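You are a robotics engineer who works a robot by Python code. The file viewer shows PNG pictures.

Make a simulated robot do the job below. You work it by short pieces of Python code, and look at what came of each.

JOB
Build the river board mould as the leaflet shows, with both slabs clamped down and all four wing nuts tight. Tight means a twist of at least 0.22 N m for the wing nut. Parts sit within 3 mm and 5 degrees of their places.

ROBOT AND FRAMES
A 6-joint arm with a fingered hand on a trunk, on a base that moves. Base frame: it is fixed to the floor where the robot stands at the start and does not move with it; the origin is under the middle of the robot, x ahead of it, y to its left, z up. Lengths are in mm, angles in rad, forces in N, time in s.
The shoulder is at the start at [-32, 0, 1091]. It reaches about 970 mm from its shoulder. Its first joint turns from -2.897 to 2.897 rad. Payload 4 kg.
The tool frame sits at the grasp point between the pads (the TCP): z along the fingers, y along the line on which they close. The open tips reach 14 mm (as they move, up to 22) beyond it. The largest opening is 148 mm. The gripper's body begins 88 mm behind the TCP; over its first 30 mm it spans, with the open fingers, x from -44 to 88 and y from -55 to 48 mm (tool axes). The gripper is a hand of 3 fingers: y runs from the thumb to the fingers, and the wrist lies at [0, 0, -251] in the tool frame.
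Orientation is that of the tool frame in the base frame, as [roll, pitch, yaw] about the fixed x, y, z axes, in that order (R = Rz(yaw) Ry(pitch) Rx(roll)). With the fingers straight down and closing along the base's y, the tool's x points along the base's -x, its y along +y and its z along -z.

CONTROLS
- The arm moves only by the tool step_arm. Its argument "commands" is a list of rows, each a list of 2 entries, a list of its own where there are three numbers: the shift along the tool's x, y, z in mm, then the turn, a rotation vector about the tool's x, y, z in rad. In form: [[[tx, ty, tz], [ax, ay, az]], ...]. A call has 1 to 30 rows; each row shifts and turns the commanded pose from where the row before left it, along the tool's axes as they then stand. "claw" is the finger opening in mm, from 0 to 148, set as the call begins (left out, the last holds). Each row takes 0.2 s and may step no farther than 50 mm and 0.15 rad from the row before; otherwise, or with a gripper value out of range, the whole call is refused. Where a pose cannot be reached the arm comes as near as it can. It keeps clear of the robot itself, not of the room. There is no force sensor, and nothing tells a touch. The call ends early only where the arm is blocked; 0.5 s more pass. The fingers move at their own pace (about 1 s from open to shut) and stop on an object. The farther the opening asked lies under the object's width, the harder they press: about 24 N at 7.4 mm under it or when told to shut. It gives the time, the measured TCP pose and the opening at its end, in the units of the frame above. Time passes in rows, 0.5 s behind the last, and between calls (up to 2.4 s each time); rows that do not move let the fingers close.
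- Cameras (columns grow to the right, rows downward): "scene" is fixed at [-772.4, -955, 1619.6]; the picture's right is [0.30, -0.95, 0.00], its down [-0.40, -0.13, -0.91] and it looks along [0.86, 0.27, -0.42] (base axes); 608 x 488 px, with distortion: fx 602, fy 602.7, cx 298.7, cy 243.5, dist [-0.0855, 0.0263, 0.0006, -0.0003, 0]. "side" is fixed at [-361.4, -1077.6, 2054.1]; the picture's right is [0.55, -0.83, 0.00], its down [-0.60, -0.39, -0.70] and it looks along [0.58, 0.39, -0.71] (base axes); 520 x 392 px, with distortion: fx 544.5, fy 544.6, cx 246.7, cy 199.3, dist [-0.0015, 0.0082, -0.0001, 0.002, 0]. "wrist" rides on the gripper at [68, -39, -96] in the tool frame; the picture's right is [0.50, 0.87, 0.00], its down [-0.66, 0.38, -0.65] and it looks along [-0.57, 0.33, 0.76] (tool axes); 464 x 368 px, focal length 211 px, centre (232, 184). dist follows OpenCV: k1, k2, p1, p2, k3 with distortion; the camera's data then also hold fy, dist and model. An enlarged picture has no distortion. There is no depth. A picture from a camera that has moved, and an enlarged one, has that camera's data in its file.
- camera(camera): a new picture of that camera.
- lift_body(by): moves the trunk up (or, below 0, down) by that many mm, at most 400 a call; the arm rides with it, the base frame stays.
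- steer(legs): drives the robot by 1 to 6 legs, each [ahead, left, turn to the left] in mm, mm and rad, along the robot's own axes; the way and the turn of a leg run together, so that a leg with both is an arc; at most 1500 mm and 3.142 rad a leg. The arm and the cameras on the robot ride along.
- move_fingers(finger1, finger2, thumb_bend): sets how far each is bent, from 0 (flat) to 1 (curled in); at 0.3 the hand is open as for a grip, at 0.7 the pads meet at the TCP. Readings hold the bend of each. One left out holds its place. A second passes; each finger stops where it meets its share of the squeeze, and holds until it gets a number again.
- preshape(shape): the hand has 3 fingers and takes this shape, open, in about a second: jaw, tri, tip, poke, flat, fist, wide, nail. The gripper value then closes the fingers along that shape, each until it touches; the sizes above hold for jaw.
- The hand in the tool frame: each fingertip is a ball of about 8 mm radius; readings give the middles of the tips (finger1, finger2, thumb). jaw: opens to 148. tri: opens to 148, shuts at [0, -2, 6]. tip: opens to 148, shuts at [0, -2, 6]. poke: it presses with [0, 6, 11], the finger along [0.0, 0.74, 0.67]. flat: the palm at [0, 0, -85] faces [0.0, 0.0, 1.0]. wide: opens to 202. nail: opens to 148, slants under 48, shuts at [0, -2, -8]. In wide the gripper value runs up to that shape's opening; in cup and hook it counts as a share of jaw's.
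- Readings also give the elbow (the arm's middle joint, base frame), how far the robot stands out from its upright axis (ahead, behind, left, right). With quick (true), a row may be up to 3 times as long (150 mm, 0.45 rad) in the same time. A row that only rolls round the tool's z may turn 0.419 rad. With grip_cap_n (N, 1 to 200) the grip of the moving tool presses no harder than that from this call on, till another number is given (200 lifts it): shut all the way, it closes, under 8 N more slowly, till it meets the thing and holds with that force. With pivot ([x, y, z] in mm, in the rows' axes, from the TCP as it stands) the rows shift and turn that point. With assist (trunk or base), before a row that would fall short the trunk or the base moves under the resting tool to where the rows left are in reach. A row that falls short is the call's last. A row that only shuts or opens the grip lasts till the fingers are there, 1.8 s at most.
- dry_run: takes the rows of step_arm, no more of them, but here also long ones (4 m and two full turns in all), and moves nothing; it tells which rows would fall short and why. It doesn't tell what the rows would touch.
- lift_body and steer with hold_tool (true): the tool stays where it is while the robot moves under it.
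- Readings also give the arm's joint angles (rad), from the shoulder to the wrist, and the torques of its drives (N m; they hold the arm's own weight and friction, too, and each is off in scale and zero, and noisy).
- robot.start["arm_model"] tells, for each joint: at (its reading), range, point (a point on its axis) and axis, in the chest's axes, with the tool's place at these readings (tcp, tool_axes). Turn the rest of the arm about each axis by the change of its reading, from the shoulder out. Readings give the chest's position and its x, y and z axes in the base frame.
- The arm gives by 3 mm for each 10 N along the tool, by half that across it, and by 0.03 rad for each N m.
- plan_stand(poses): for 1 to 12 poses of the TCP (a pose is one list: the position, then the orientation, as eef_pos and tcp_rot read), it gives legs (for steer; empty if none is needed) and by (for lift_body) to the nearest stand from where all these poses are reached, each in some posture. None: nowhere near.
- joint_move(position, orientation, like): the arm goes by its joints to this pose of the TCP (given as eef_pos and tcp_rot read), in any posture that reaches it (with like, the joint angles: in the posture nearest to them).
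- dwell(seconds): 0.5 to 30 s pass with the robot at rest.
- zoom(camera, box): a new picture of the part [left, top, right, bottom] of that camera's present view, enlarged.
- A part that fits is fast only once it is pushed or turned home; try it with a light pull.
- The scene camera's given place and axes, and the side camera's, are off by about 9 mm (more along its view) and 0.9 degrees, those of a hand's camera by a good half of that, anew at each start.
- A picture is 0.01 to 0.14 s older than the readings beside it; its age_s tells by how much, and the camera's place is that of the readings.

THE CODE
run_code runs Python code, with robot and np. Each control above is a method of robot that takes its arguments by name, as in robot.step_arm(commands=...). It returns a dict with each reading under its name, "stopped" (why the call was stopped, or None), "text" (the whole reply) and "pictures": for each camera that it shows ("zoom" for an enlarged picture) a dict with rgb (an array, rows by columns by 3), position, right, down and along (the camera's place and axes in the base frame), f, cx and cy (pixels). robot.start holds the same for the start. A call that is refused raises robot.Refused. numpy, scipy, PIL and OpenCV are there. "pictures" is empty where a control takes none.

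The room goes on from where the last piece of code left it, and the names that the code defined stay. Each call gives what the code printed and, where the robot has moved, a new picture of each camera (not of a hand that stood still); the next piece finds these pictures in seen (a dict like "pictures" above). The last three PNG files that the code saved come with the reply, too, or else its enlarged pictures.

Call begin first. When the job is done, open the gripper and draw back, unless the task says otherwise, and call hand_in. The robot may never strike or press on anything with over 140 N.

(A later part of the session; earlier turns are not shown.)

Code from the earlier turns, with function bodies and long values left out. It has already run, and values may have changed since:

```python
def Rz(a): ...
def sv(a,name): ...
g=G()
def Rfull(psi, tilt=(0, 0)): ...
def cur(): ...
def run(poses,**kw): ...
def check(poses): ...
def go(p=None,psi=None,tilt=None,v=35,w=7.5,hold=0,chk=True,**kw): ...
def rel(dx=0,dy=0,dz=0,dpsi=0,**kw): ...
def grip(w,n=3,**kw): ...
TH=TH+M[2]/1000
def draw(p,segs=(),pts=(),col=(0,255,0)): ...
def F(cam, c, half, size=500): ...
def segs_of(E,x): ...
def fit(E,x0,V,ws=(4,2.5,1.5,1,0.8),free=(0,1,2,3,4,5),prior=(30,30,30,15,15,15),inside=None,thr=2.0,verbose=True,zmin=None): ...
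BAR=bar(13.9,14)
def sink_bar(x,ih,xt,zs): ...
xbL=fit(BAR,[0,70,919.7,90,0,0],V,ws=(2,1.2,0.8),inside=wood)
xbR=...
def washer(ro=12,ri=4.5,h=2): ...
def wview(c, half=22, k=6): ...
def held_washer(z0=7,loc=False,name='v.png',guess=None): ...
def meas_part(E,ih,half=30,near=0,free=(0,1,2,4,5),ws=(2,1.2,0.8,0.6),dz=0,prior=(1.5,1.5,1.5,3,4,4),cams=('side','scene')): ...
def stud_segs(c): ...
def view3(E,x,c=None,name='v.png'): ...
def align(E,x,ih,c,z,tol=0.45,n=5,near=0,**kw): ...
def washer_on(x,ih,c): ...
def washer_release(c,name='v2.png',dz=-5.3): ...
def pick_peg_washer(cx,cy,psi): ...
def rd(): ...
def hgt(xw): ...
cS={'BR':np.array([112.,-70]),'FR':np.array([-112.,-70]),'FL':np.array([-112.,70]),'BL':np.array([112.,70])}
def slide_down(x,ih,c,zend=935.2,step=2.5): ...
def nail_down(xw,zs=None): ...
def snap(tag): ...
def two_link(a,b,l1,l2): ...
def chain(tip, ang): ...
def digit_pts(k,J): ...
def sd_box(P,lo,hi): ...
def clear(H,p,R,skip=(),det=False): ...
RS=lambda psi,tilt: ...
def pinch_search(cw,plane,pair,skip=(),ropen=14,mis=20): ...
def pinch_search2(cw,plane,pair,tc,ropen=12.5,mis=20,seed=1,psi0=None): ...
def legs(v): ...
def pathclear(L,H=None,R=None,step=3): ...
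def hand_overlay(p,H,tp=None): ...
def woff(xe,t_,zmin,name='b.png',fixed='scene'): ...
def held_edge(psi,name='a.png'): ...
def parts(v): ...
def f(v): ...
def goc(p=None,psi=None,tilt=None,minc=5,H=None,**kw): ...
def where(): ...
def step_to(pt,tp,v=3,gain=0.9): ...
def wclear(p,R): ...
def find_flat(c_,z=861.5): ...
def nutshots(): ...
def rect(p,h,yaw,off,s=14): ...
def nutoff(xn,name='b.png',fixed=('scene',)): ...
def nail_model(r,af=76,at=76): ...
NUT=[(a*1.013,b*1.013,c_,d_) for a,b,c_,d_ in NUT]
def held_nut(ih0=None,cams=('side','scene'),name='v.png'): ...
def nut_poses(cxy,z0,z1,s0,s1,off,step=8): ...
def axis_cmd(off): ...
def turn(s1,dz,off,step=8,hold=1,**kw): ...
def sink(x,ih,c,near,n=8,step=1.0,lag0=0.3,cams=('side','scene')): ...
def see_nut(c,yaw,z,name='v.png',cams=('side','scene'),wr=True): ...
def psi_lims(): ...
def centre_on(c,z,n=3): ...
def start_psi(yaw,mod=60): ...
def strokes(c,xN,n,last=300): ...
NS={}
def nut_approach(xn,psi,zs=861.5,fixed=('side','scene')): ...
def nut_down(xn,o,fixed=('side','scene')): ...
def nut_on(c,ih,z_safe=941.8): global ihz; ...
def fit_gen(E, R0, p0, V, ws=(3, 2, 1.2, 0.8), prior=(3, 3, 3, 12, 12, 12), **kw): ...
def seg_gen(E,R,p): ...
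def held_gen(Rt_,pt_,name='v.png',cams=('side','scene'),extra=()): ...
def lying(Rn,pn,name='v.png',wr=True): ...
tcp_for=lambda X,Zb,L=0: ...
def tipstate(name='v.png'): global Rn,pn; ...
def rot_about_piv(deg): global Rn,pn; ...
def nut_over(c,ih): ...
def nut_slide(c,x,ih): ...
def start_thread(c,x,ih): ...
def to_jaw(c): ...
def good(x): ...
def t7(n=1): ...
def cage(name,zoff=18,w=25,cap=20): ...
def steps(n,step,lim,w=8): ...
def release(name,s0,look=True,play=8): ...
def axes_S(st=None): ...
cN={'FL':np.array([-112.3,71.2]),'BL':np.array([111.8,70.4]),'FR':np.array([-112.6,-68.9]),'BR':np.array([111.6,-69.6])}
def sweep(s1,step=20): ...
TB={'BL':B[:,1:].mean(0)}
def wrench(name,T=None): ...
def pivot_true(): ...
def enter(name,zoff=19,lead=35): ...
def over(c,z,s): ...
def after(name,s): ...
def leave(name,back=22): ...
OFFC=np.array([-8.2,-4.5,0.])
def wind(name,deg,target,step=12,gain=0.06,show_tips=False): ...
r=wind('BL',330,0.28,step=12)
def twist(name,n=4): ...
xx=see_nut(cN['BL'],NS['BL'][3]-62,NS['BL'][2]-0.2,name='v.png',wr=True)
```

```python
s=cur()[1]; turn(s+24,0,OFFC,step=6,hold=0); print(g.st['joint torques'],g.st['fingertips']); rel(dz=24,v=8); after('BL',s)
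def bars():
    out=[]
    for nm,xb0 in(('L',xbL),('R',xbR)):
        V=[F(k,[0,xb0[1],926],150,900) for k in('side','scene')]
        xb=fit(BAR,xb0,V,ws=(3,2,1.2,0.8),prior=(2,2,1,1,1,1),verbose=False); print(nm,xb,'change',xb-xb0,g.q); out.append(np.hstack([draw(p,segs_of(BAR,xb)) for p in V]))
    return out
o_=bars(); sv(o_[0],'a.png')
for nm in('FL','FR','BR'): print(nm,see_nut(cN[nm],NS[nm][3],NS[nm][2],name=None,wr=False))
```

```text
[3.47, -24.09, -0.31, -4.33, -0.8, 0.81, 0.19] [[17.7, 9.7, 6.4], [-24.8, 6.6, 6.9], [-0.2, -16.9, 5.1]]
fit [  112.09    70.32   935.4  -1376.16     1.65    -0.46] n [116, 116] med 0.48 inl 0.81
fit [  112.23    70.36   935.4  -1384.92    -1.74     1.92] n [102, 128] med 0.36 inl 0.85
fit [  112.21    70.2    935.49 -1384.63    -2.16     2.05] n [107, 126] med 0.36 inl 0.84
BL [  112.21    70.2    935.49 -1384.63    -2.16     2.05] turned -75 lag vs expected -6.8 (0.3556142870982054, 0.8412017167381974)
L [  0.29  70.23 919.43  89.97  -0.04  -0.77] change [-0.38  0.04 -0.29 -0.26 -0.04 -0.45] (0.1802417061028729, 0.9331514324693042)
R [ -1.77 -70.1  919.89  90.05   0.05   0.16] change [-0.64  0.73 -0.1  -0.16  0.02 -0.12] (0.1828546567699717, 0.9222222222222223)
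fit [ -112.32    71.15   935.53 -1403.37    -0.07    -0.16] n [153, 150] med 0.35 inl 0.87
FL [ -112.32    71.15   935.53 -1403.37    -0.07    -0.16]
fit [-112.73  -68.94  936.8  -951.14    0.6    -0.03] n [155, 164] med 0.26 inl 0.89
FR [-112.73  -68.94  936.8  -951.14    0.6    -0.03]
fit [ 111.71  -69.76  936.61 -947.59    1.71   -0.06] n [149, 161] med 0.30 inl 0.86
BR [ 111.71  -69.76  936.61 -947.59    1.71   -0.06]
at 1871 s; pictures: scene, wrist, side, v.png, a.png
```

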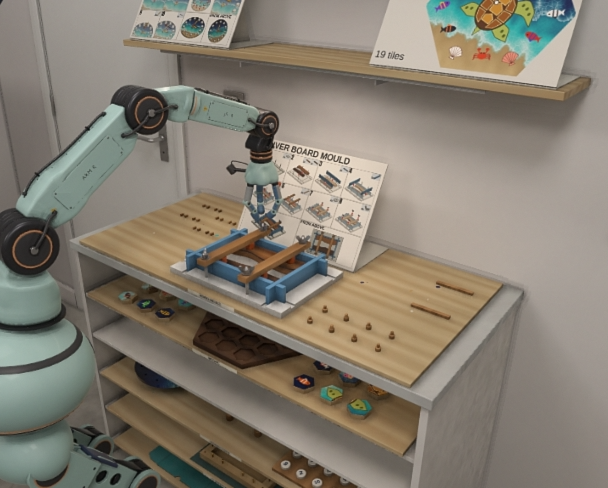

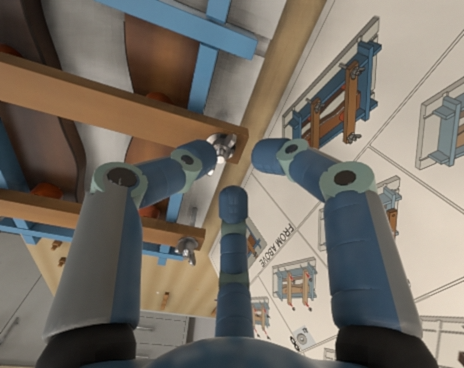

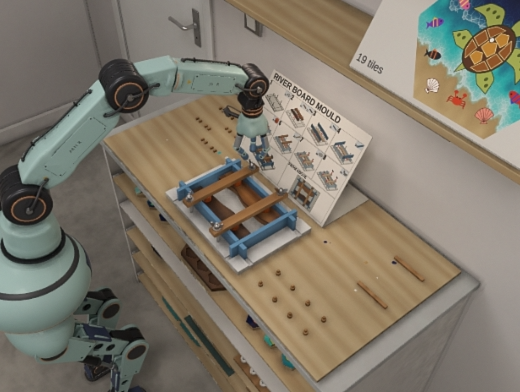

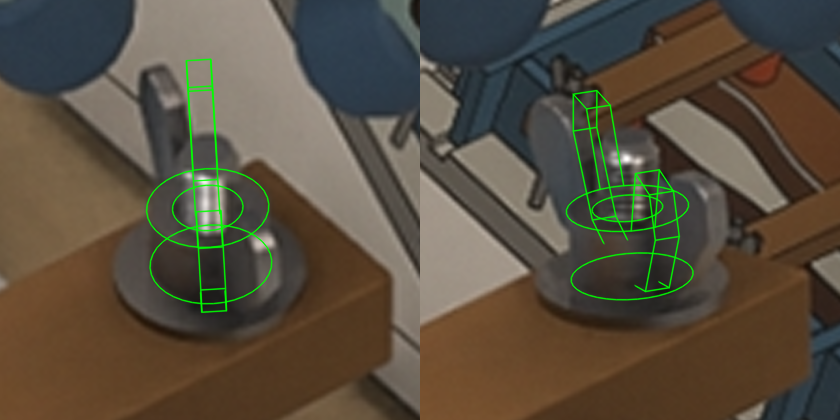

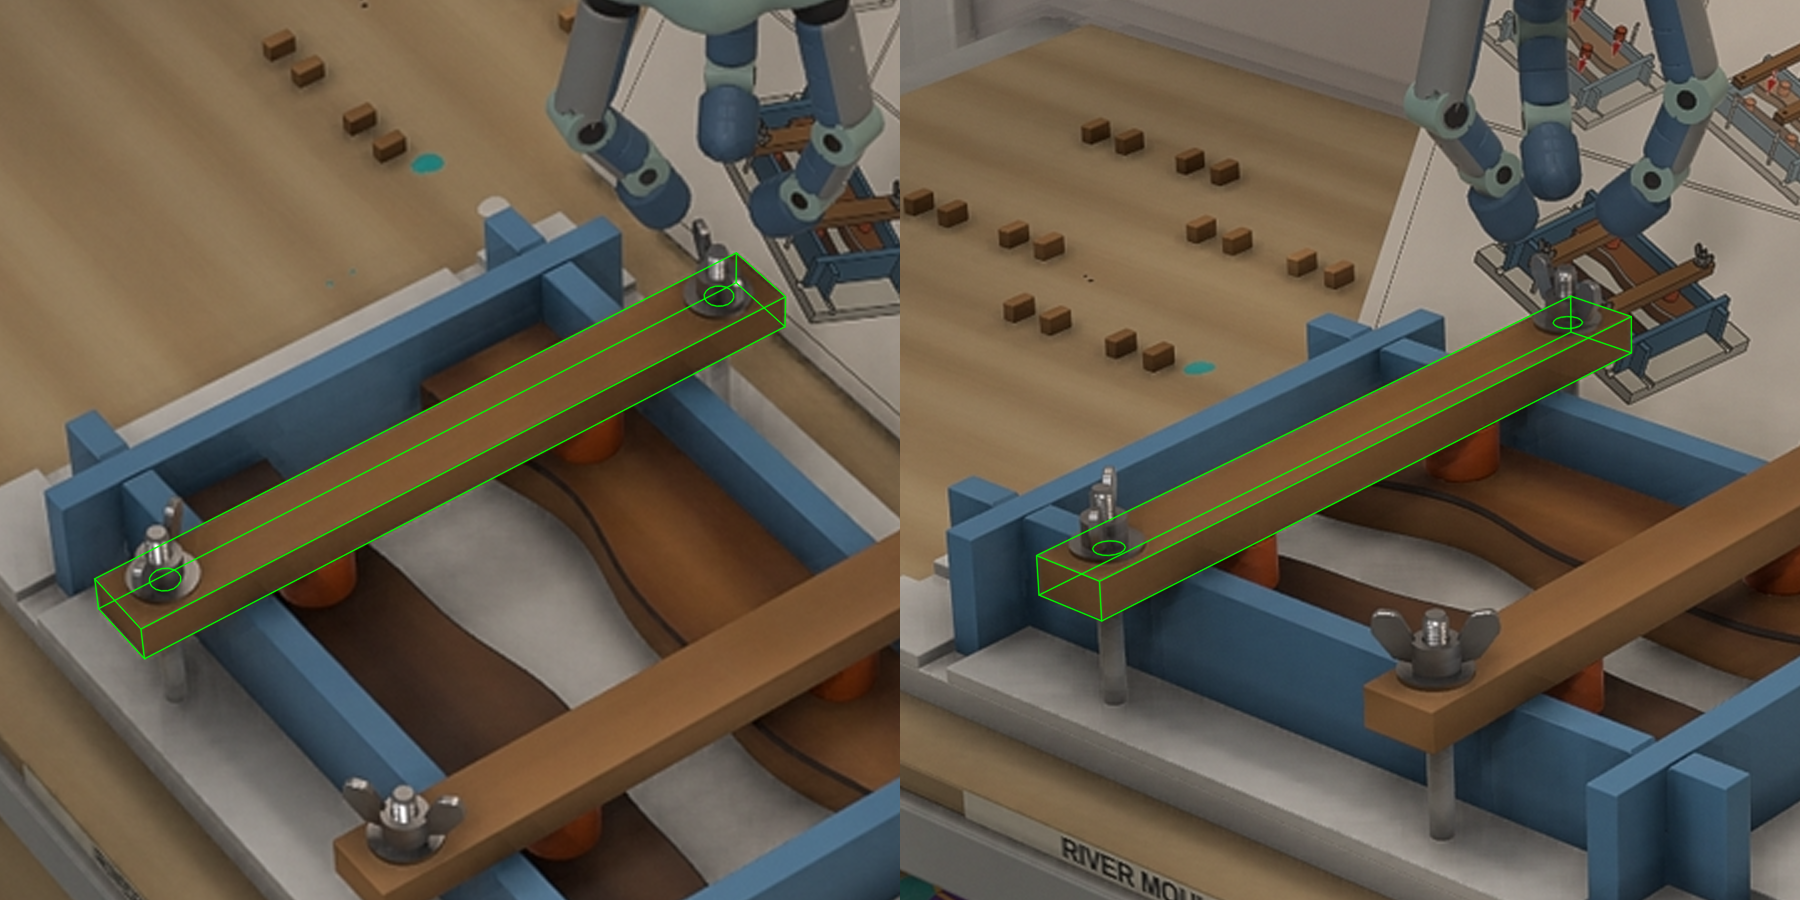

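```python
def scan_nut(name,ys,out='v.png'):
    c=cN[name]; z=NS[name][2]; V=[F(k,[*c,z+9],26,420) for k in('side','scene')]; res=[]
    for y in ys:
        xx=fit(NUT,[*c,z,y,0,0],V,ws=(2,1.2,0.8,0.6),prior=(1,1,1,8,1,1),verbose=False); res.append((g.q[1]*1,g.q[0],xx))
    for r_ in res: print(r_)
    return res,V
res,V=scan_nut('BL',[-1350,-1358,-1366])
xx=max(res,key=lambda t:t[0])[2]; NS['BL']=xx; sv(np.hstack([draw(p,segs_of(NUT,xx)) for p in V]),'v.png'); rd()
```

```text
(0.7803921568627451, 0.4740694112187916, array([  112.04,    70.53,   935.5 , -1353.59,    -0.24,     0.21]))
(0.7376425855513308, 0.48945464222776075, array([  111.75,    69.81,   935.85, -1357.83,     1.04,    -0.55]))
(0.8591065292096219, 0.30656776676920905, array([  112.15,    70.63,   935.44, -1364.35,     0.24,    -0.59]))
z cmd 980.1 meas 982.8 tau [-24.2, -6.09, -0.4] tips [[17.7, 9.7, 6.4], [-17.4, 10.7, 5.9], [-0.9, -20.7, 6.0]] w 24.3
at 1871 s; pictures: v.png
```

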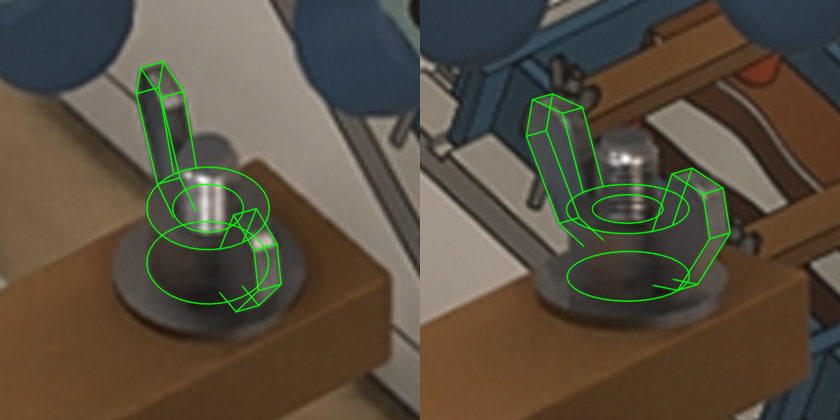

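```python
def goto(name):
    go([None,None,998],v=15); over(cN[name],998,-11); over(cN[name],985,20)
    B=sweep(-60,step=16); TB[name]=B[:,1:].mean(0); print('baseline',TB[name],B[:,3])
def leave(name):
    s=cur()[1]; turn(s+8,0,OFFC,step=8,hold=1,claw=42); turn(s+22,0,OFFC,step=7,hold=0); print('unloaded',wrench(name),g.st['fingertips']); rel(dz=26,v=8); grip(25,2); after(name,s)
def after(name,s):
    yaw=NS[name][3]; ye=s-63+12+180*np.round((yaw-(g.s0-35-s)-(s-63))/180); z=NS[name][2]+1.25*(ye-yaw)/360
    over(cN[name],z+45,-11); c=cN[name]; V=[F(k,[*c,z+9],26,420) for k in('side','scene')]; res=[]
    for dy in(-8,-2,4,10,16,24):
        xx=fit(NUT,[*c,z,ye+dy,0,0],V,ws=(3,2,1.2,0.8,0.6),prior=(1.5,1.5,1,8,1,1),verbose=False); res.append((g.q[1]-0.3*g.q[0]-0.02*np.abs(xx[4:]).sum(),g.q,xx))
    _,q,xx=max(res,key=lambda t:t[0]); sv(np.hstack([draw(p,segs_of(NUT,xx)) for p in V]),'v.png')
    print(name,xx,'turned %.0f'%(xx[3]-yaw),'lag %.1f'%(xx[3]-ye+12),q); NS[name]=xx; cN[name]=xx[:2].copy()
grip(25,1,grip_cap_n=20); goto('FL'); g.s0=enter('FL'); r=wind('FL',200,0.30,step=8,show_tips=True); print(r)
if r: twist('FL',2)
leave('FL')
```

```text
baseline [ 0.02 -0.32 -0.15] [-0.12 -0.13 -0.17 -0.17 -0.15]
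entered psi 134.7 err [ 0.07 -0.33  1.  ] lims -189 145 wrench (array([ 0.01, -0.34]), np.float64(0.004940991675924994))
  psi 127 twist -0.023 F [ 0.1 -0.1] raw [0.0, -0.36, -0.17] off [-8.2 -4.5] [[17.7, 9.7, 6.4], [-17.4, 10.7, 5.9], [-0.9, -20.7, 6.0]]
  psi 119 twist 0.046 F [ 0.  -0.2] raw [0.02, -0.35, -0.1] off [-8.2 -4.5] [[17.7, 9.7, 6.4], [-17.4, 10.7, 5.9], [-0.9, -20.7, 6.0]]
  psi 111 twist -0.021 F [0.5 0. ] raw [0.04, -0.43, -0.17] off [-8.2 -4.5] [[17.7, 9.7, 6.4], [-17.4, 10.7, 5.9], [-0.9, -20.7, 6.0]]
  psi 103 twist -0.029 F [0.3 0.2] raw [0.05, -0.37, -0.18] off [-8.2 -4.5] [[17.7, 9.7, 6.4], [-17.4, 10.7, 5.9], [-0.9, -20.7, 6.0]]
  psi 95 twist 0.082 F [-0.2 -0.5] raw [-0.02, -0.32, -0.06] off [-8.2 -4.5] [[17.7, 9.7, 6.4], [-18.6, 11.1, 6.0], [0.3, -20.8, 5.9]]
  psi 87 twist 0.181 F [-2.5  0.7] raw [0.11, 0.35, 0.04] off [-8.2 -4.5] [[17.7, 9.7, 6.4], [-16.3, 11.6, 5.9], [-0.1, -21.7, 6.9]]
  psi 79 twist 0.328 F [-3.8  1.7] raw [0.31, 0.74, 0.19] off [-8.05 -4.47] [[17.7, 9.7, 6.4], [-14.0, 13.2, 4.7], [0.1, -22.4, 7.1]]
  psi 71 twist 0.364 F [-2.4  2.1] raw [0.48, 0.45, 0.22] off [-7.8  -4.41] [[17.7, 9.7, 6.4], [-16.0, 12.3, 5.1], [-0.3, -21.9, 5.3]]
True
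  hold psi 70.7 twist 0.417 F [-1.1  0.3] [0.24 0.31] [[17.7, 9.7, 6.4], [-17.6, 10.7, 5.7], [-0.3, -20.6, 5.8]]
unloaded (array([-0.24, -1.07]), np.float64(0.05813806840152296)) [[21.9, 13.5, 4.5], [-23.6, 14.4, 5.3], [0.4, -26.6, 5.8]]
FL [ -112.44    71.17   935.44 -1419.77    -0.17    -0.04] turned -16 lag 12.6 (0.31906381093644814, 0.8832116788321168)
at 1903 s; pictures: scene, wrist, side, v.png
```

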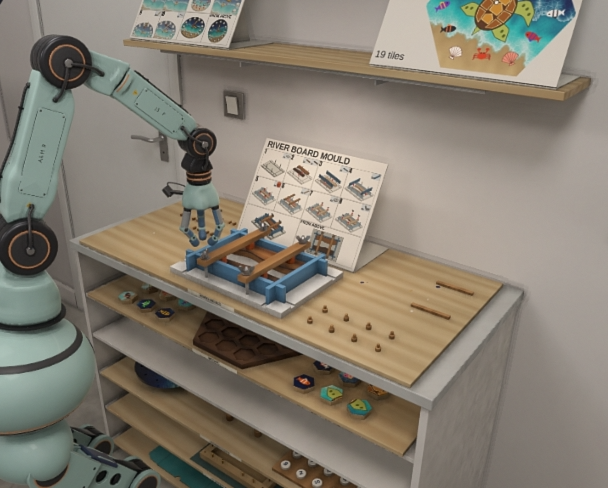

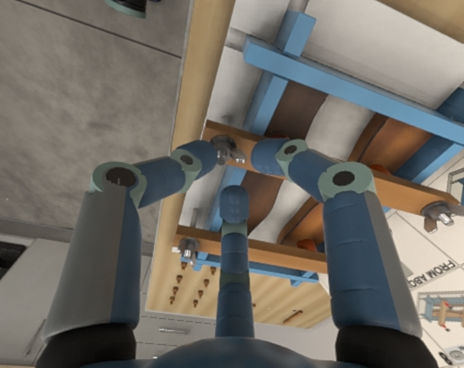

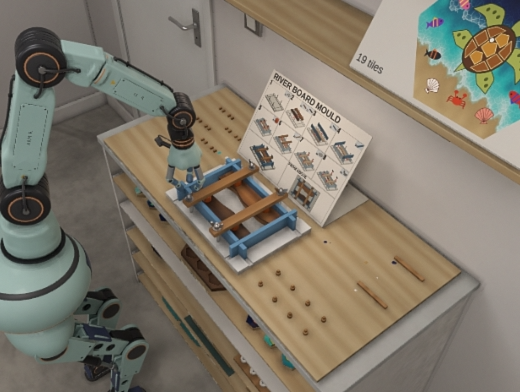

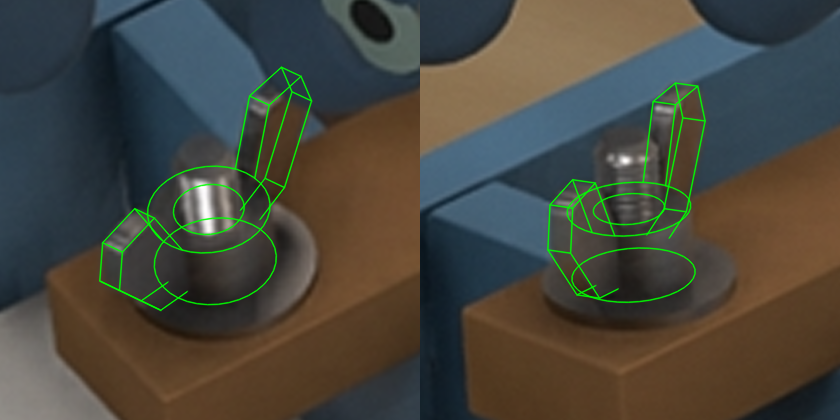

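```python
for nm in('FR','BR'):
    NS[nm]=see_nut(cN[nm],NS[nm][3],NS[nm][2],name=None,wr=False); cN[nm]=NS[nm][:2].copy()
goto('FR'); g.s0=enter('FR'); r=wind('FR',300,0.12,step=24); print(r); leave('FR')
```

```text
fit [-112.71  -68.96  936.81 -951.4     0.4     0.23] n [152, 162] med 0.25 inl 0.92
fit [ 111.71  -69.77  936.64 -947.92    1.43    0.09] n [157, 161] med 0.31 inl 0.87
baseline [ 0.04 -0.33 -0.16] [-0.15 -0.17 -0.19 -0.16 -0.14]
entered psi 46.6 err [-0.18 -0.08 -0.  ] lims -207 127 wrench (array([-0.38, -0.45]), np.float64(0.05743442552176878))
  psi 23 twist -0.022 F [-0.4  0.3] raw [0.02, -0.2, -0.18] off [-8.2 -4.5] 
  psi -1 twist 0.032 F [-0.9 -1.6] raw [-0.28, -0.41, -0.13] off [-8.2 -4.5] 
  psi -25 twist 0.068 F [-2.3 -1. ] raw [-0.34, -0.05, -0.09] off [-8.3  -4.55] 
  psi -49 twist 0.070 F [-2.3 -0.2] raw [-0.22, 0.09, -0.09] off [-8.41 -4.65] 
  psi -73 twist 0.035 F [-1.7  0. ] raw [-0.15, 0.01, -0.13] off [-8.52 -4.73] 
  psi -97 twist 0.047 F [-1.5  0.5] raw [-0.05, 0.05, -0.12] off [-8.62 -4.76] 
  psi -121 twist 0.071 F [-0.2  0.6] raw [0.15, -0.19, -0.09] off [-8.71 -4.78] 
  psi -145 twist 0.089 F [ 0.4 -0.8] raw [0.03, -0.54, -0.07] off [-8.71 -4.78] 
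  psi -169 twist 0.068 F [ 0.2 -0.8] raw [-0.01, -0.5, -0.09] off [-8.66 -4.77] 
  psi -193 twist 0.025 F [-0.3  0.1] raw [0.04, -0.25, -0.14] off [-8.61 -4.77] 
  psi -207 twist 0.101 F [ 0.3 -0. ] raw [0.14, -0.38, -0.06] off [-8.61 -4.77] 
False
unloaded (array([ 0.12, -0.4 ]), np.float64(0.028979584621557194)) [[24.5, 13.6, 5.2], [-24.8, 14.0, 5.8], [-1.1, -29.1, 5.2]]
FR [ -112.76   -69.11   936.15 -1167.39    -0.41    -0.46] turned -216 lag 2.5 (0.28733449956027796, 0.8740740740740741)
at 1940 s; pictures: scene, wrist, side, v.png
```

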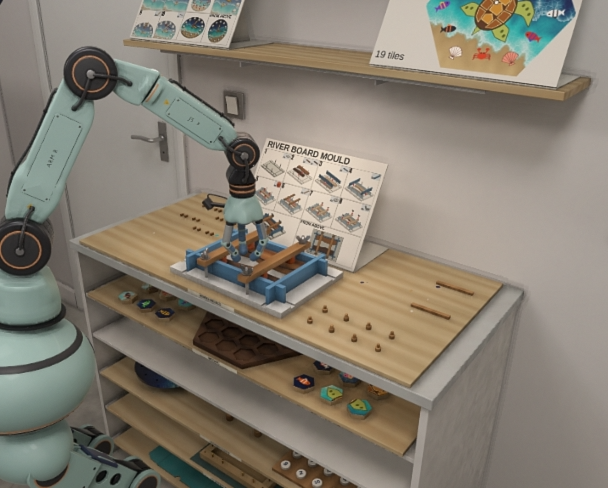

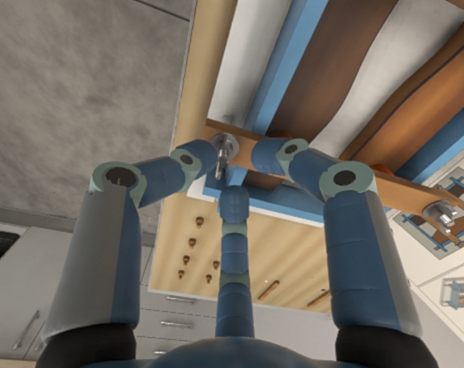

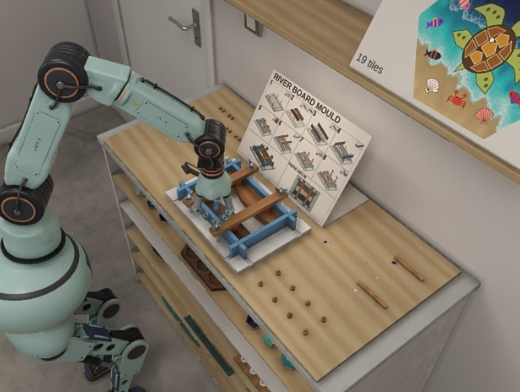

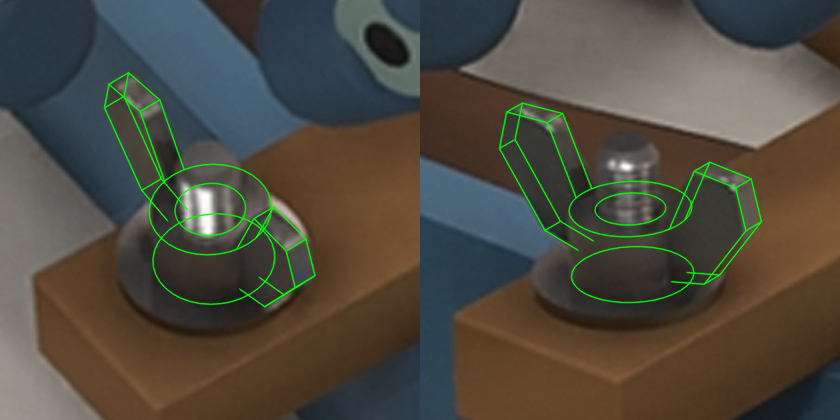

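```python
goto('BR'); g.s0=enter('BR'); r=wind('BR',320,0.14,step=20); print(r); leave('BR')
```

```text
baseline [ 0.   -0.3  -0.15] [-0.11 -0.17 -0.13 -0.18 -0.14]
entered psi 50.1 err [ 0.32 -0.64  0.08] lims -192 142 wrench (array([-0.  , -0.09]), np.float64(0.035695820415733846))
  psi 30 twist 0.002 F [-0.5 -0.1] raw [-0.06, -0.2, -0.14] off [-8.2 -4.5] 
  psi 10 twist 0.055 F [-0.4 -0.9] raw [-0.22, -0.3, -0.09] off [-8.2 -4.5] 
  psi -10 twist 0.042 F [-1.1 -0.5] raw [-0.22, -0.11, -0.1] off [-8.25 -4.53] 
  psi -30 twist 0.016 F [-1.3  0.5] raw [-0.02, 0.05, -0.12] off [-8.29 -4.59] 
  psi -50 twist 0.063 F [-1.4  1.2] raw [0.14, 0.15, -0.07] off [-8.3  -4.67] 
  psi -70 twist 0.076 F [-0.7  1.2] raw [0.22, 0.0, -0.06] off [-8.32 -4.78] 
  psi -90 twist 0.065 F [-0.3  1.5] raw [0.32, -0.06, -0.07] off [-8.34 -4.86] 
  psi -110 twist 0.023 F [-0.2  0.7] raw [0.14, -0.19, -0.12] off [-8.36 -4.95] 
  psi -130 twist -0.008 F [0.2 0.5] raw [0.13, -0.3, -0.15] off [-8.36 -4.95] 
  psi -150 twist 0.028 F [-0.2  0.5] raw [0.1, -0.19, -0.12] off [-8.36 -4.95] 
  psi -170 twist 0.040 F [1.  0.8] raw [0.29, -0.44, -0.1] off [-8.36 -4.95] 
  psi -190 twist 0.022 F [1.1 0.7] raw [0.29, -0.48, -0.12] off [-8.39 -5.02] 
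  psi -192 twist -0.007 F [0.8 0.4] raw [0.18, -0.44, -0.15] off [-8.45 -5.08] 
False
unloaded (array([-0.02,  0.14]), np.float64(0.006582672633460876)) [[25.0, 14.3, 6.2], [-24.9, 13.2, 6.1], [0.3, -29.4, 6.3]]
BR [  111.77   -69.59   935.96 -1150.63    -0.45     0.18] turned -203 lag 3.9 (0.25921947363576237, 0.906896551724138)
at 1978 s; pictures: scene, wrist, side, v.png
```

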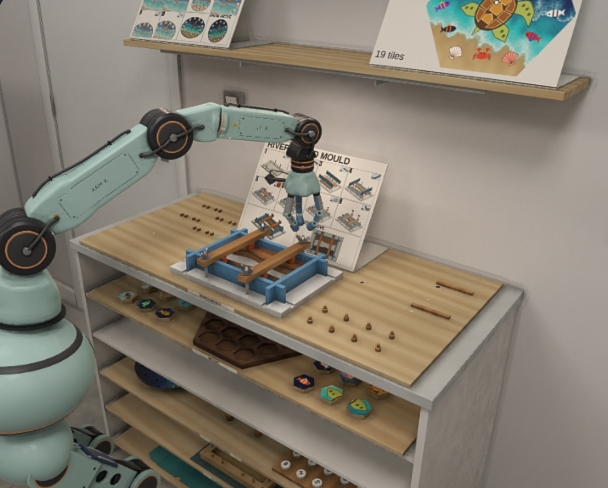

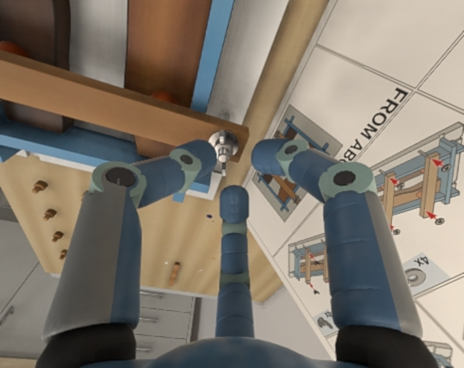

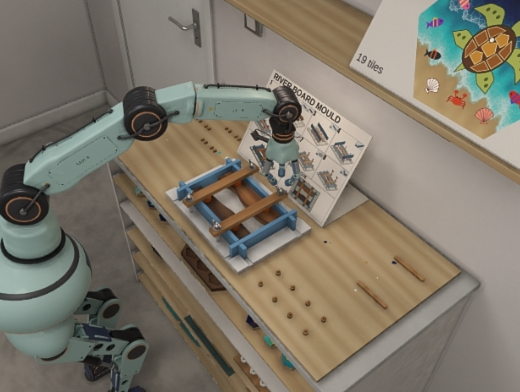

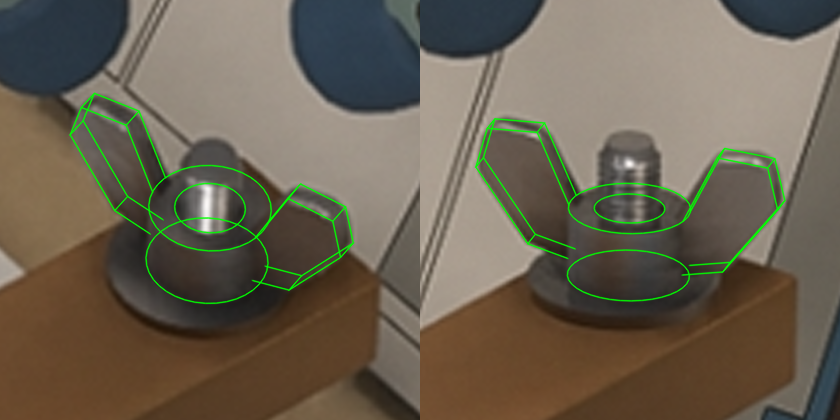

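```python
g.s0=enter('BR'); r=wind('BR',180,0.16,step=15); print(r); leave('BR')
go([None,None,998],v=15); over(cN['FR'],998,-11); g.s0=enter('FR'); r=wind('FR',330,0.30,step=10); print(r)
if r: twist('FR',2)
leave('FR')
```

```text
entered psi 27.4 err [-0.17  0.41  0.72] lims -191 143 wrench (array([ 0.03, -0.03]), np.float64(0.016268058056185152))
  psi 12 twist -0.037 F [-0.3  0.2] raw [0.01, -0.22, -0.18] off [-8.2 -4.5] 
  psi -3 twist -0.021 F [0.4 0.1] raw [0.06, -0.39, -0.17] off [-8.2 -4.5] 
  psi -18 twist 0.012 F [-0.2  0.4] raw [0.07, -0.22, -0.13] off [-8.2 -4.5] 
  psi -33 twist 0.065 F [-0.4 -0.1] raw [-0.04, -0.22, -0.08] off [-8.2 -4.5] 
  psi -48 twist -0.001 F [0.1 0.9] raw [0.21, -0.24, -0.14] off [-8.2 -4.5] 
  psi -63 twist 0.015 F [1.  1.1] raw [0.36, -0.42, -0.12] off [-8.16 -4.53] 
  psi -78 twist 0.012 F [0.1 0.4] raw [0.11, -0.27, -0.13] off [-8.07 -4.56] 
  psi -93 twist -0.002 F [-0.8  0.3] raw [-0.02, -0.08, -0.15] off [-8.07 -4.56] 
  psi -108 twist 0.072 F [ 1.8 -1.3] raw [-0.08, -0.86, -0.07] off [-8.12 -4.58] 
  psi -123 twist 0.075 F [ 0.3 -0.3] raw [-0.01, -0.4, -0.07] off [-8.   -4.54] 
  psi -138 twist 0.011 F [-0.3 -1.1] raw [-0.27, -0.35, -0.14] off [-8.   -4.54] 
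  psi -153 twist 0.077 F [ 1.  -0.4] raw [0.03, -0.57, -0.06] off [-7.96 -4.48] 
False
unloaded (array([ 0.59, -0.13]), np.float64(0.05126251823349989)) [[25.4, 15.3, 5.5], [-24.1, 14.9, 5.7], [0.2, -29.0, 5.5]]
BR [  111.78   -69.65   935.57 -1287.57     0.79    -0.  ] turned -137 lag 8.1 (0.38322451257359, 0.890728476821192)
entered psi 10.6 err [ 0.03  0.21 -0.22] lims -206 128 wrench (array([-0.23, -0.23]), np.float64(0.03068338262520007))
  psi 1 twist 0.012 F [-0.2 -0.4] raw [-0.04, -0.36, -0.15] off [-8.2 -4.5] 
  psi -9 twist 0.003 F [0.2 0. ] raw [0.07, -0.36, -0.16] off [-8.2 -4.5] 
  psi -19 twist 0.013 F [-0.  -0.1] raw [0.03, -0.34, -0.15] off [-8.2 -4.5] 
  psi -29 twist 0.080 F [-0.9 -0.3] raw [-0.06, -0.21, -0.08] off [-8.2 -4.5] 
  psi -39 twist 0.072 F [-0.1 -0. ] raw [0.07, -0.3, -0.09] off [-8.24 -4.54] 
  psi -49 twist 0.056 F [-0.3  0.6] raw [0.13, -0.18, -0.1] off [-8.24 -4.54] 
  psi -59 twist 0.046 F [-0.3  0.6] raw [0.13, -0.16, -0.11] off [-8.24 -4.54] 
  psi -69 twist 0.022 F [-0.5  0.1] raw [0.0, -0.22, -0.14] off [-8.24 -4.54] 
  psi -79 twist 0.074 F [-0.5 -0.1] raw [0.01, -0.24, -0.09] off [-8.24 -4.54] 
  psi -89 twist 0.078 F [-0.4  0.7] raw [0.15, -0.13, -0.08] off [-8.24 -4.54] 
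  psi -99 twist 0.045 F [-0.6  1.5] raw [0.22, 0.03, -0.11] off [-8.27 -4.58] 
  psi -109 twist 0.076 F [-0.1  1. ] raw [0.23, -0.15, -0.08] off [-8.31 -4.66] 
  psi -119 twist 0.043 F [-0.2  2.1] raw [0.36, 0.06, -0.11] off [-8.34 -4.72] 
  psi -129 twist 0.063 F [0.7 0.8] raw [0.29, -0.33, -0.09] off [-8.41 -4.82] 
  psi -139 twist 0.053 F [0.7 1.7] raw [0.41, -0.17, -0.1] off [-8.41 -4.88] 
  psi -149 twist 0.094 F [0.9 0.8] raw [0.33, -0.37, -0.06] off [-8.46 -4.98] 
  psi -159 twist 0.074 F [1.  0.7] raw [0.33, -0.4, -0.08] off [-8.47 -5.05] 
  psi -169 twist 0.075 F [1.1 0.8] raw [0.34, -0.4, -0.08] off [-8.49 -5.12] 
  psi -179 twist 0.132 F [0.4 0.9] raw [0.31, -0.26, -0.03] off [-8.52 -5.19] 
  psi -189 twist 0.067 F [-0.2  0.7] raw [0.16, -0.17, -0.1] off [-8.58 -5.22] 
  psi -199 twist 0.141 F [-1.1  0.3] raw [0.03, -0.07, -0.03] off [-8.58 -5.22] 
  psi -206 twist 0.108 F [-0.9  0.1] raw [0.02, -0.14, -0.06] off [-8.57 -5.15] 
False
unloaded (array([-0.14, -0.05]), np.float64(0.02281700050359129)) [[25.2, 13.6, 6.2], [-25.0, 14.3, 6.5], [0.3, -29.1, 5.3]]
FR [ -112.88   -69.     935.68 -1337.88     0.28     0.07] turned -170 lag 11.1 (0.3416011205359639, 0.9013605442176871)
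at 2039 s; pictures: scene, wrist, side, v.png
```

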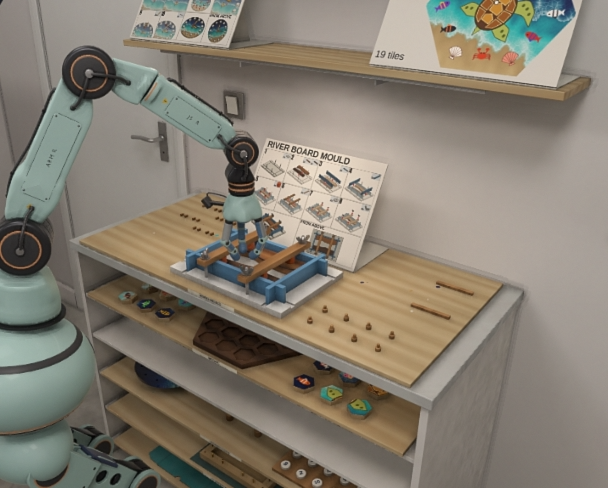

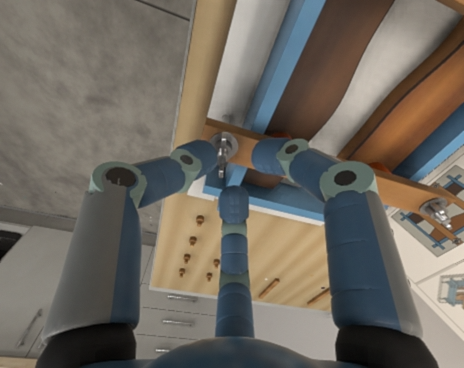

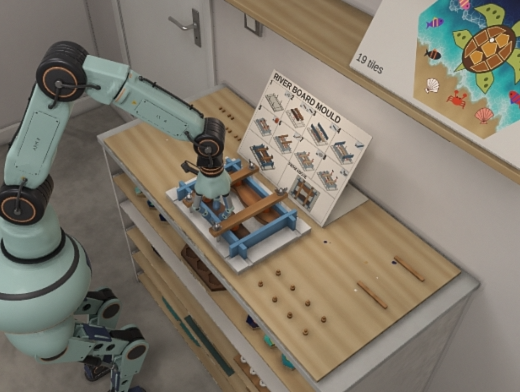

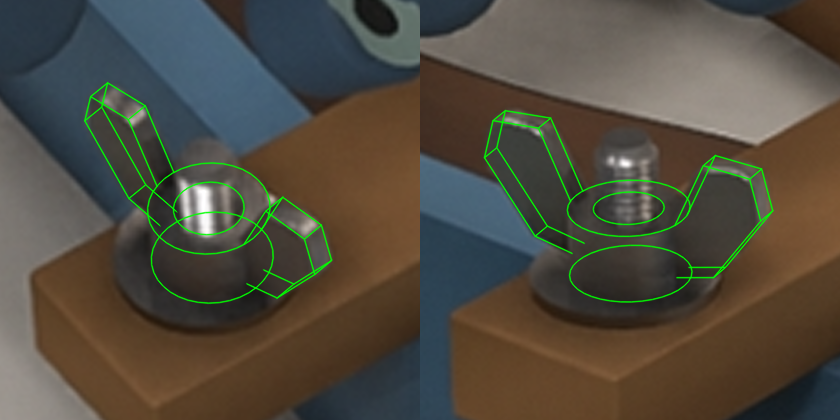

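```python
g.s0=enter('FR'); r=wind('FR',330,0.30,step=8); print(r)
if r: twist('FR',2)
leave('FR')
```

```text
entered psi 20.1 err [-0.41  0.45 -0.11] lims -206 128 wrench (array([-0.02, -0.29]), np.float64(0.022218145127449466))
  psi 12 twist 0.026 F [-0.7 -0.1] raw [-0.04, -0.21, -0.13] off [-8.2 -4.5] 
  psi 4 twist 0.059 F [-0.4 -0.1] raw [0.02, -0.27, -0.1] off [-8.2 -4.5] 
  psi -4 twist -0.005 F [ 0.2 -0.2] raw [0.03, -0.4, -0.17] off [-8.2 -4.5] 
  psi -12 twist 0.021 F [-0.2 -0.1] raw [0.02, -0.3, -0.14] off [-8.2 -4.5] 
  psi -20 twist 0.016 F [-0.8  0.2] raw [-0.01, -0.15, -0.14] off [-8.2 -4.5] 
  psi -28 twist 0.096 F [-0.2  0.7] raw [0.18, -0.17, -0.06] off [-8.2 -4.5] 
  psi -36 twist 0.123 F [-1.5  0.3] raw [-0.01, 0.03, -0.03] off [-8.2 -4.5] 
  psi -44 twist 0.141 F [-3.   0.3] raw [-0.18, 0.31, -0.01] off [-8.24 -4.59] 
  psi -52 twist 0.207 F [-2.4  1.2] raw [0.08, 0.34, 0.06] off [-8.35 -4.73] 
  psi -60 twist 0.215 F [-1.   0.7] raw [0.17, -0.02, 0.06] off [-8.41 -4.87] 
  psi -68 twist 0.179 F [-0.5  1.5] raw [0.33, 0.01, 0.03] off [-8.44 -4.94] 
  psi -76 twist 0.257 F [-1.   0.8] raw [0.21, -0.01, 0.1] off [-8.44 -5.03] 
  psi -84 twist 0.220 F [-0.4  0.5] raw [0.2, -0.17, 0.06] off [-8.48 -5.09] 
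  psi -92 twist 0.233 F [-0.8  0.4] raw [0.15, -0.1, 0.07] off [-8.48 -5.09] 
  psi -100 twist 0.247 F [0.  0.7] raw [0.31, -0.22, 0.09] off [-8.53 -5.11] 
  psi -108 twist 0.304 F [-0.5  0.2] raw [0.2, -0.21, 0.14] off [-8.53 -5.11] 
  psi -116 twist 0.382 F [-2.1  1.1] raw [0.18, 0.27, 0.21] off [-8.53 -5.11] 
True
  hold psi -115.9 twist 0.347 F [-1.3 -0.1] [0.19 0.16] [[17.9, 9.6, 6.5], [-16.9, 10.9, 4.8], [0.0, -19.8, 5.5]]
unloaded (array([-0.73, -0.33]), np.float64(0.06827057676173076)) [[25.1, 14.2, 6.3], [-26.3, 14.0, 5.1], [0.0, -29.1, 6.5]]
FR [ -114.02   -67.37   935.17 -1427.02    -0.43     0.38] turned -89 lag 11.9 (0.3478038751694666, 0.8904593639575972)
at 2066 s; pictures: scene, wrist, side, v.png
```

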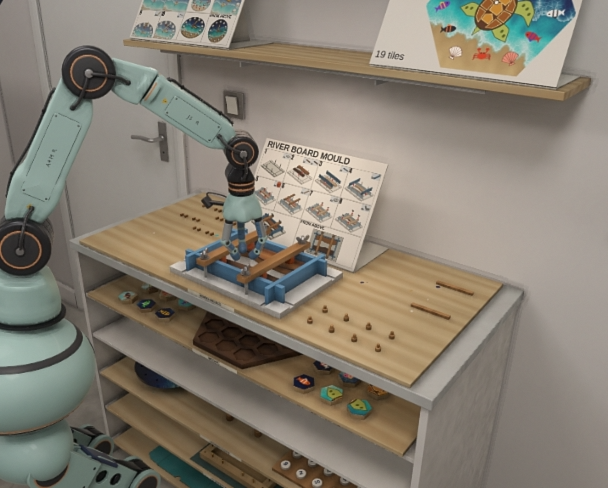

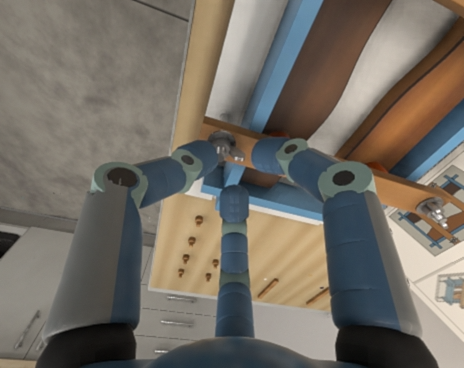

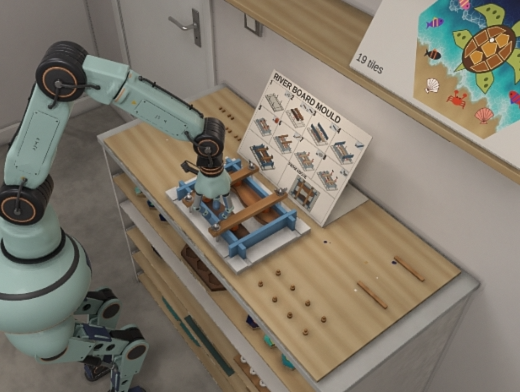

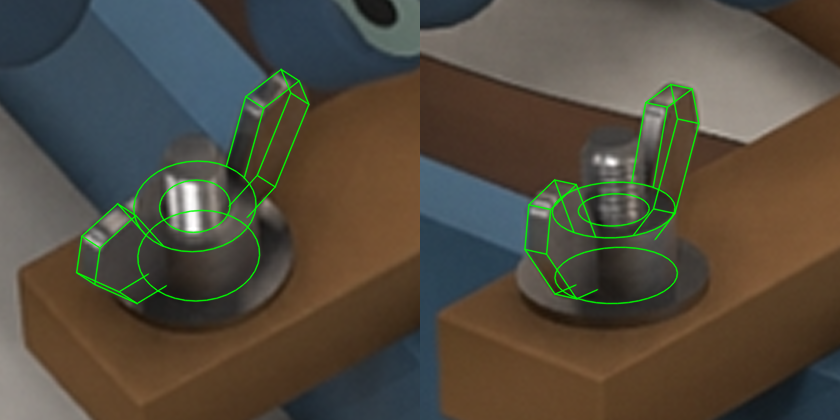

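```python
def mould(n=1):
    P=[];Q=[]
    for nm in('FL','BL','FR','BR'):
        c=cN[nm]; V=[F(k,[*c,NS[nm][2]+9],26,420) for k in('side','scene')]; res=[]
        for d in([0,0],[-1,1],[1,1],[-1,-1],[1,-1]):
            xx=fit(NUT,[*(c+d),NS[nm][2],NS[nm][3],0,0],V,ws=(3,2,1.2,0.8,0.6),prior=(2,2,0.5,3,1,1),verbose=False); res.append((g.q[1]-0.3*g.q[0]-0.02*np.abs(xx[4:]).sum(),g.q,xx))
        _,q,xx=max(res,key=lambda t:t[0]); print(nm,xx,'dyaw %.1f'%(xx[3]-NS[nm][3]),'q %.2f %.2f'%q); NS[nm]=xx; cN[nm]=xx[:2].copy(); P.append(cS[nm]); Q.append(xx[:2])
    P=np.array(P,float);Q=np.array(Q); t=Q.mean(0)-P.mean(0); Qc=Q-Q.mean(0); a=np.degrees(np.arctan2((P[:,0]*Qc[:,1]-P[:,1]*Qc[:,0]).sum(),(P*Qc).sum())); print('mould shift',t,'turn %.2f'%a); return t,a
go([None,None,998],v=15); over([-20,-20],1020,-11); mould()
def wind(name,deg,target,step=12,gain=0.06,show_tips=False):
    s1=max(cur()[1]-deg,psi_lims()[0]); H=[0]; off=OFFC.copy(); Fh=np.zeros(2); Tq=0; r_=cS[name]/1000; u=np.array([-r_[1],r_[0]])/(r_@r_)
    while cur()[1]>s1+0.5:
        d=min(step,cur()[1]-s1); E=Fh-0.7*max(0,Tq)*u; sh=-gain*E*(np.hypot(*E)>0.6); sh*=min(1,0.4/max(1e-6,np.hypot(*sh)))
        a=axis_cmd(off); off[:2]-=(g.R.T@Rz(TH)@np.r_[0.7*sh,0])[:2]
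        P=nut_poses(a[:2]+1.2*sh,a[2],a[2]-1.25*d/360,cur()[1],cur()[1]-d,off,step=6); check(P); run(P)
        Fh,Tq=wrench(name); H.append(Tq); print('  psi %.0f twist %.3f'%(cur()[1],Tq),'F',Fh.round(1),'M about centre %.2f'%(-Tq+r_[0]*Fh[1]-r_[1]*Fh[0]),'raw',g.st['joint torques'][4:],g.st['fingertips'] if show_tips else '')
        if np.mean(H[-2:])>=target and Tq>=target or Tq>target+0.06: return True
        if np.hypot(*Fh)>7: print('side force'); return False
    return False
OFFC=np.array([-8.3,-4.8,0.])
go([None,None,998],v=15); over(cN['BR'],998,-11); g.s0=enter('BR'); r=wind('BR',330,0.32,step=7); print(r)
if r: twist('BR',2)
leave('BR')
```

```text
FL [ -112.65    72.7    935.33 -1420.11    -0.51     0.28] dyaw -0.3 q 0.29 0.90
BL [  111.99    71.     935.15 -1364.65     0.47    -0.62] dyaw -0.3 q 0.31 0.88
FR [ -113.67   -67.05   935.1  -1427.06    -0.14    -0.09] dyaw -0.0 q 0.32 0.88
BR [  110.75   -69.49   935.57 -1287.83     0.52     0.12] dyaw -0.3 q 0.38 0.88
mould shift [-0.9   1.79] turn -0.51
entered psi 70.2 err [-0.38  0.55  0.43] lims -192 142 wrench (array([ 0.2 , -0.04]), np.float64(-0.002807401896658673))
  psi 63 twist 0.054 F [-0.3  0.1] M about centre -0.07 raw [0.0, -0.22, -0.09] 
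  psi 56 twist -0.016 F [-0.2  0.1] M about centre 0.01 raw [0.0, -0.23, -0.16] 
  psi 49 twist 0.040 F [0.4 0. ] M about centre -0.01 raw [0.06, -0.4, -0.11] 
  psi 42 twist 0.013 F [-0.3  0.1] M about centre -0.02 raw [0.0, -0.21, -0.13] 
  psi 35 twist 0.015 F [-0.1 -0.1] M about centre -0.03 raw [-0.02, -0.29, -0.13] 
  psi 28 twist 0.021 F [0.5 0.2] M about centre 0.03 raw [0.09, -0.4, -0.13] 
  psi 21 twist 0.090 F [-0.7  0.3] M about centre -0.11 raw [0.02, -0.12, -0.05] 
  psi 14 twist 0.086 F [ 0. -0.] M about centre -0.09 raw [0.02, -0.31, -0.06] 
  psi 7 twist 0.168 F [0.5 0.5] M about centre -0.08 raw [0.21, -0.35, 0.02] 
  psi 0 twist 0.109 F [2.1 0.9] M about centre 0.14 raw [0.44, -0.69, -0.05] 
  psi -7 twist 0.158 F [2.4 1. ] M about centre 0.12 raw [0.5, -0.75, 0.0] 
  psi -14 twist 0.178 F [1.8 1.5] M about centre 0.12 raw [0.57, -0.56, 0.03] 
  psi -21 twist 0.185 F [1.4 1.3] M about centre 0.06 raw [0.48, -0.5, 0.04] 
  psi -28 twist 0.156 F [ 1.1 -0.5] M about centre -0.13 raw [0.04, -0.62, 0.0] 
  psi -35 twist 0.225 F [0.2 0.3] M about centre -0.18 raw [0.14, -0.32, 0.08] 
  psi -42 twist 0.248 F [-0.1  0.8] M about centre -0.16 raw [0.24, -0.19, 0.11] 
  psi -49 twist 0.215 F [0.1 1.2] M about centre -0.08 raw [0.33, -0.19, 0.08] 
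  psi -56 twist 0.245 F [0.9 1.2] M about centre -0.05 raw [0.43, -0.38, 0.11] 
  psi -63 twist 0.204 F [0.6 1.2] M about centre -0.03 raw [0.39, -0.31, 0.07] 
  psi -70 twist 0.245 F [1.6 0.9] M about centre -0.03 raw [0.43, -0.58, 0.11] 
  psi -77 twist 0.305 F [ 0.6 -0.1] M about centre -0.28 raw [0.11, -0.44, 0.16] 
  psi -84 twist 0.279 F [1.  1.5] M about centre -0.04 raw [0.52, -0.36, 0.15] 
  psi -91 twist 0.327 F [-1.4  0.8] M about centre -0.34 raw [0.1, 0.11, 0.18] 
  psi -98 twist 0.306 F [0.6 2.2] M about centre -0.01 raw [0.65, -0.2, 0.18] 
  psi -105 twist 0.316 F [-0.6  2.2] M about centre -0.12 raw [0.5, 0.09, 0.18] 
  psi -112 twist 0.369 F [0.5 0.5] M about centre -0.27 raw [0.27, -0.36, 0.23] 
True
  hold psi -111.8 twist 0.369 F [0.7 0.3] [0.25 0.21] [[18.5, 9.8, 5.9], [-17.2, 10.1, 6.7], [0.1, -22.3, 6.3]]
unloaded (array([0.15, 0.22]), np.float64(0.05345019673166804)) [[23.8, 14.9, 6.0], [-24.7, 15.1, 6.4], [-1.0, -28.5, 5.4]]
BR [  110.65   -69.42   935.3  -1418.79     0.11    -0.44] turned -131 lag 16.0 (0.294901327613055, 0.88)
at 2106 s; pictures: scene, wrist, side, v.png
```

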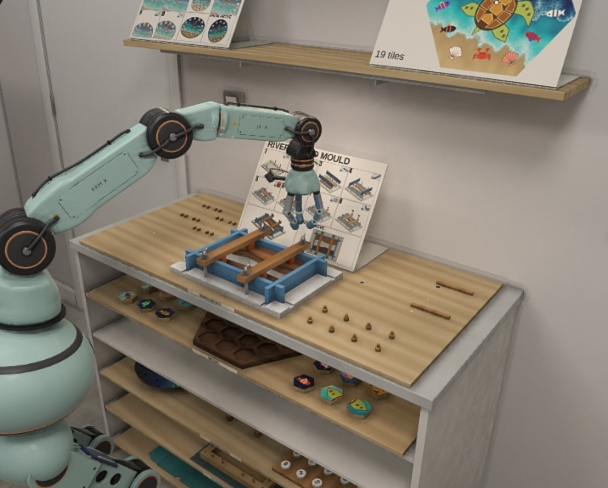

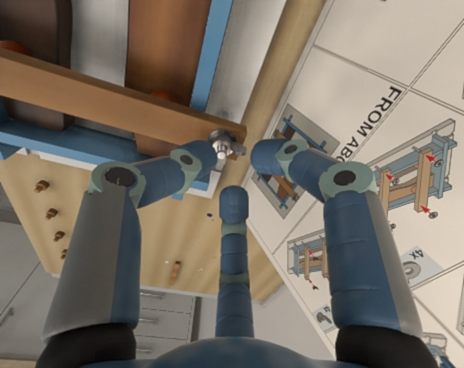

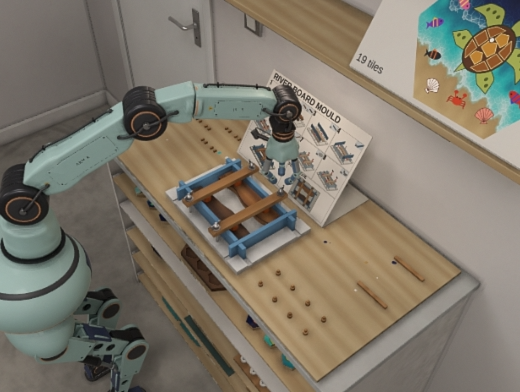

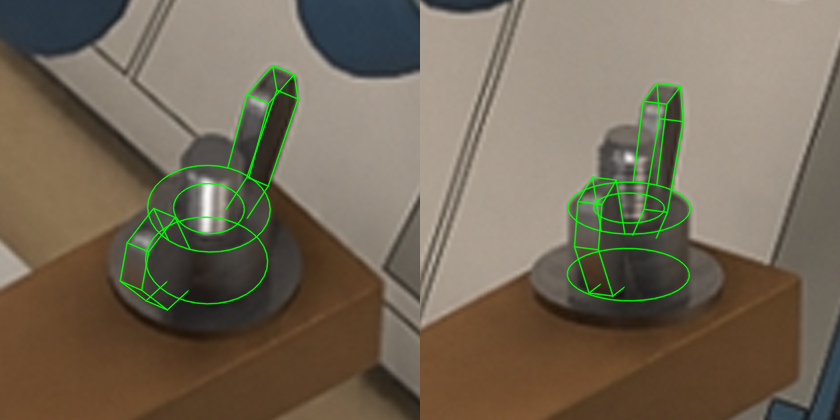

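```python
go([None,None,998],v=15); over(cN['BL'],998,-11); g.s0=enter('BL'); r=wind('BL',200,0.37,step=6,show_tips=True); print(r)
if r: twist('BL',2)
leave('BL')
```

```text
entered psi -6.6 err [ 0.1  -0.    0.63] lims -179 155 wrench (array([0.06, 0.22]), np.float64(-0.025542414608510384))
  psi -13 twist 0.002 F [-0.4  0.1] M about centre 0.04 raw [0.01, -0.23, -0.15] [[18.5, 10.3, 5.1], [-17.7, 10.6, 5.5], [0.1, -20.6, 6.2]]
  psi -19 twist 0.048 F [ 0.2 -0.2] M about centre -0.09 raw [-0.03, -0.39, -0.11] [[18.5, 10.3, 5.1], [-17.7, 10.6, 5.5], [0.1, -20.6, 6.2]]
  psi -25 twist 0.007 F [ 0.3 -0. ] M about centre -0.03 raw [0.01, -0.4, -0.15] [[18.5, 10.3, 5.1], [-17.7, 10.6, 5.5], [0.1, -20.6, 6.2]]
  psi -31 twist 0.037 F [ 0.2 -0. ] M about centre -0.06 raw [0.02, -0.39, -0.12] [[18.5, 10.3, 5.1], [-17.7, 10.6, 5.5], [0.1, -20.6, 6.2]]
  psi -37 twist 0.045 F [0.2 0.2] M about centre -0.04 raw [0.06, -0.36, -0.11] [[18.5, 10.3, 5.1], [-17.7, 10.6, 5.5], [0.1, -20.6, 6.2]]
  psi -43 twist -0.002 F [-1.2  0.5] M about centre 0.14 raw [0.06, -0.01, -0.15] [[18.5, 10.3, 5.1], [-17.2, 10.2, 5.4], [0.1, -20.6, 6.2]]
  psi -49 twist 0.033 F [-1.3  1.1] M about centre 0.18 raw [0.2, 0.06, -0.11] [[18.5, 10.3, 5.1], [-17.0, 11.7, 6.4], [-0.4, -20.3, 5.7]]
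  psi -55 twist 0.155 F [-1.5  1. ] M about centre 0.06 raw [0.21, 0.11, 0.01] [[18.5, 10.3, 5.1], [-15.9, 12.5, 6.4], [-0.2, -21.5, 5.4]]
  psi -61 twist 0.305 F [0.2 1.1] M about centre -0.19 raw [0.39, -0.31, 0.16] [[18.5, 10.3, 5.1], [-13.8, 13.4, 4.8], [-0.6, -23.4, 6.8]]
  psi -67 twist 0.638 F [2.5 1.6] M about centre -0.63 raw [0.75, -0.85, 0.5] [[18.5, 10.3, 5.1], [-13.2, 14.4, 5.4], [-0.8, -24.5, 6.8]]
True
  hold psi -66.6 twist 0.749 F [2.7 0.4] [0.55 0.65] [[18.5, 10.3, 5.1], [-13.8, 15.2, 6.2], [0.4, -22.3, 6.5]]
unloaded (array([0.14, 0.06]), np.float64(0.05510518167914598)) [[24.9, 14.1, 5.4], [-24.9, 14.8, 6.0], [-0.1, -28.8, 6.2]]
BL [  114.28    73.45   933.25 -1363.4     -0.5     -0.05] turned 1 lag 26.2 (0.521066124581482, 0.8)
at 2127 s; pictures: scene, wrist, side, v.png
```

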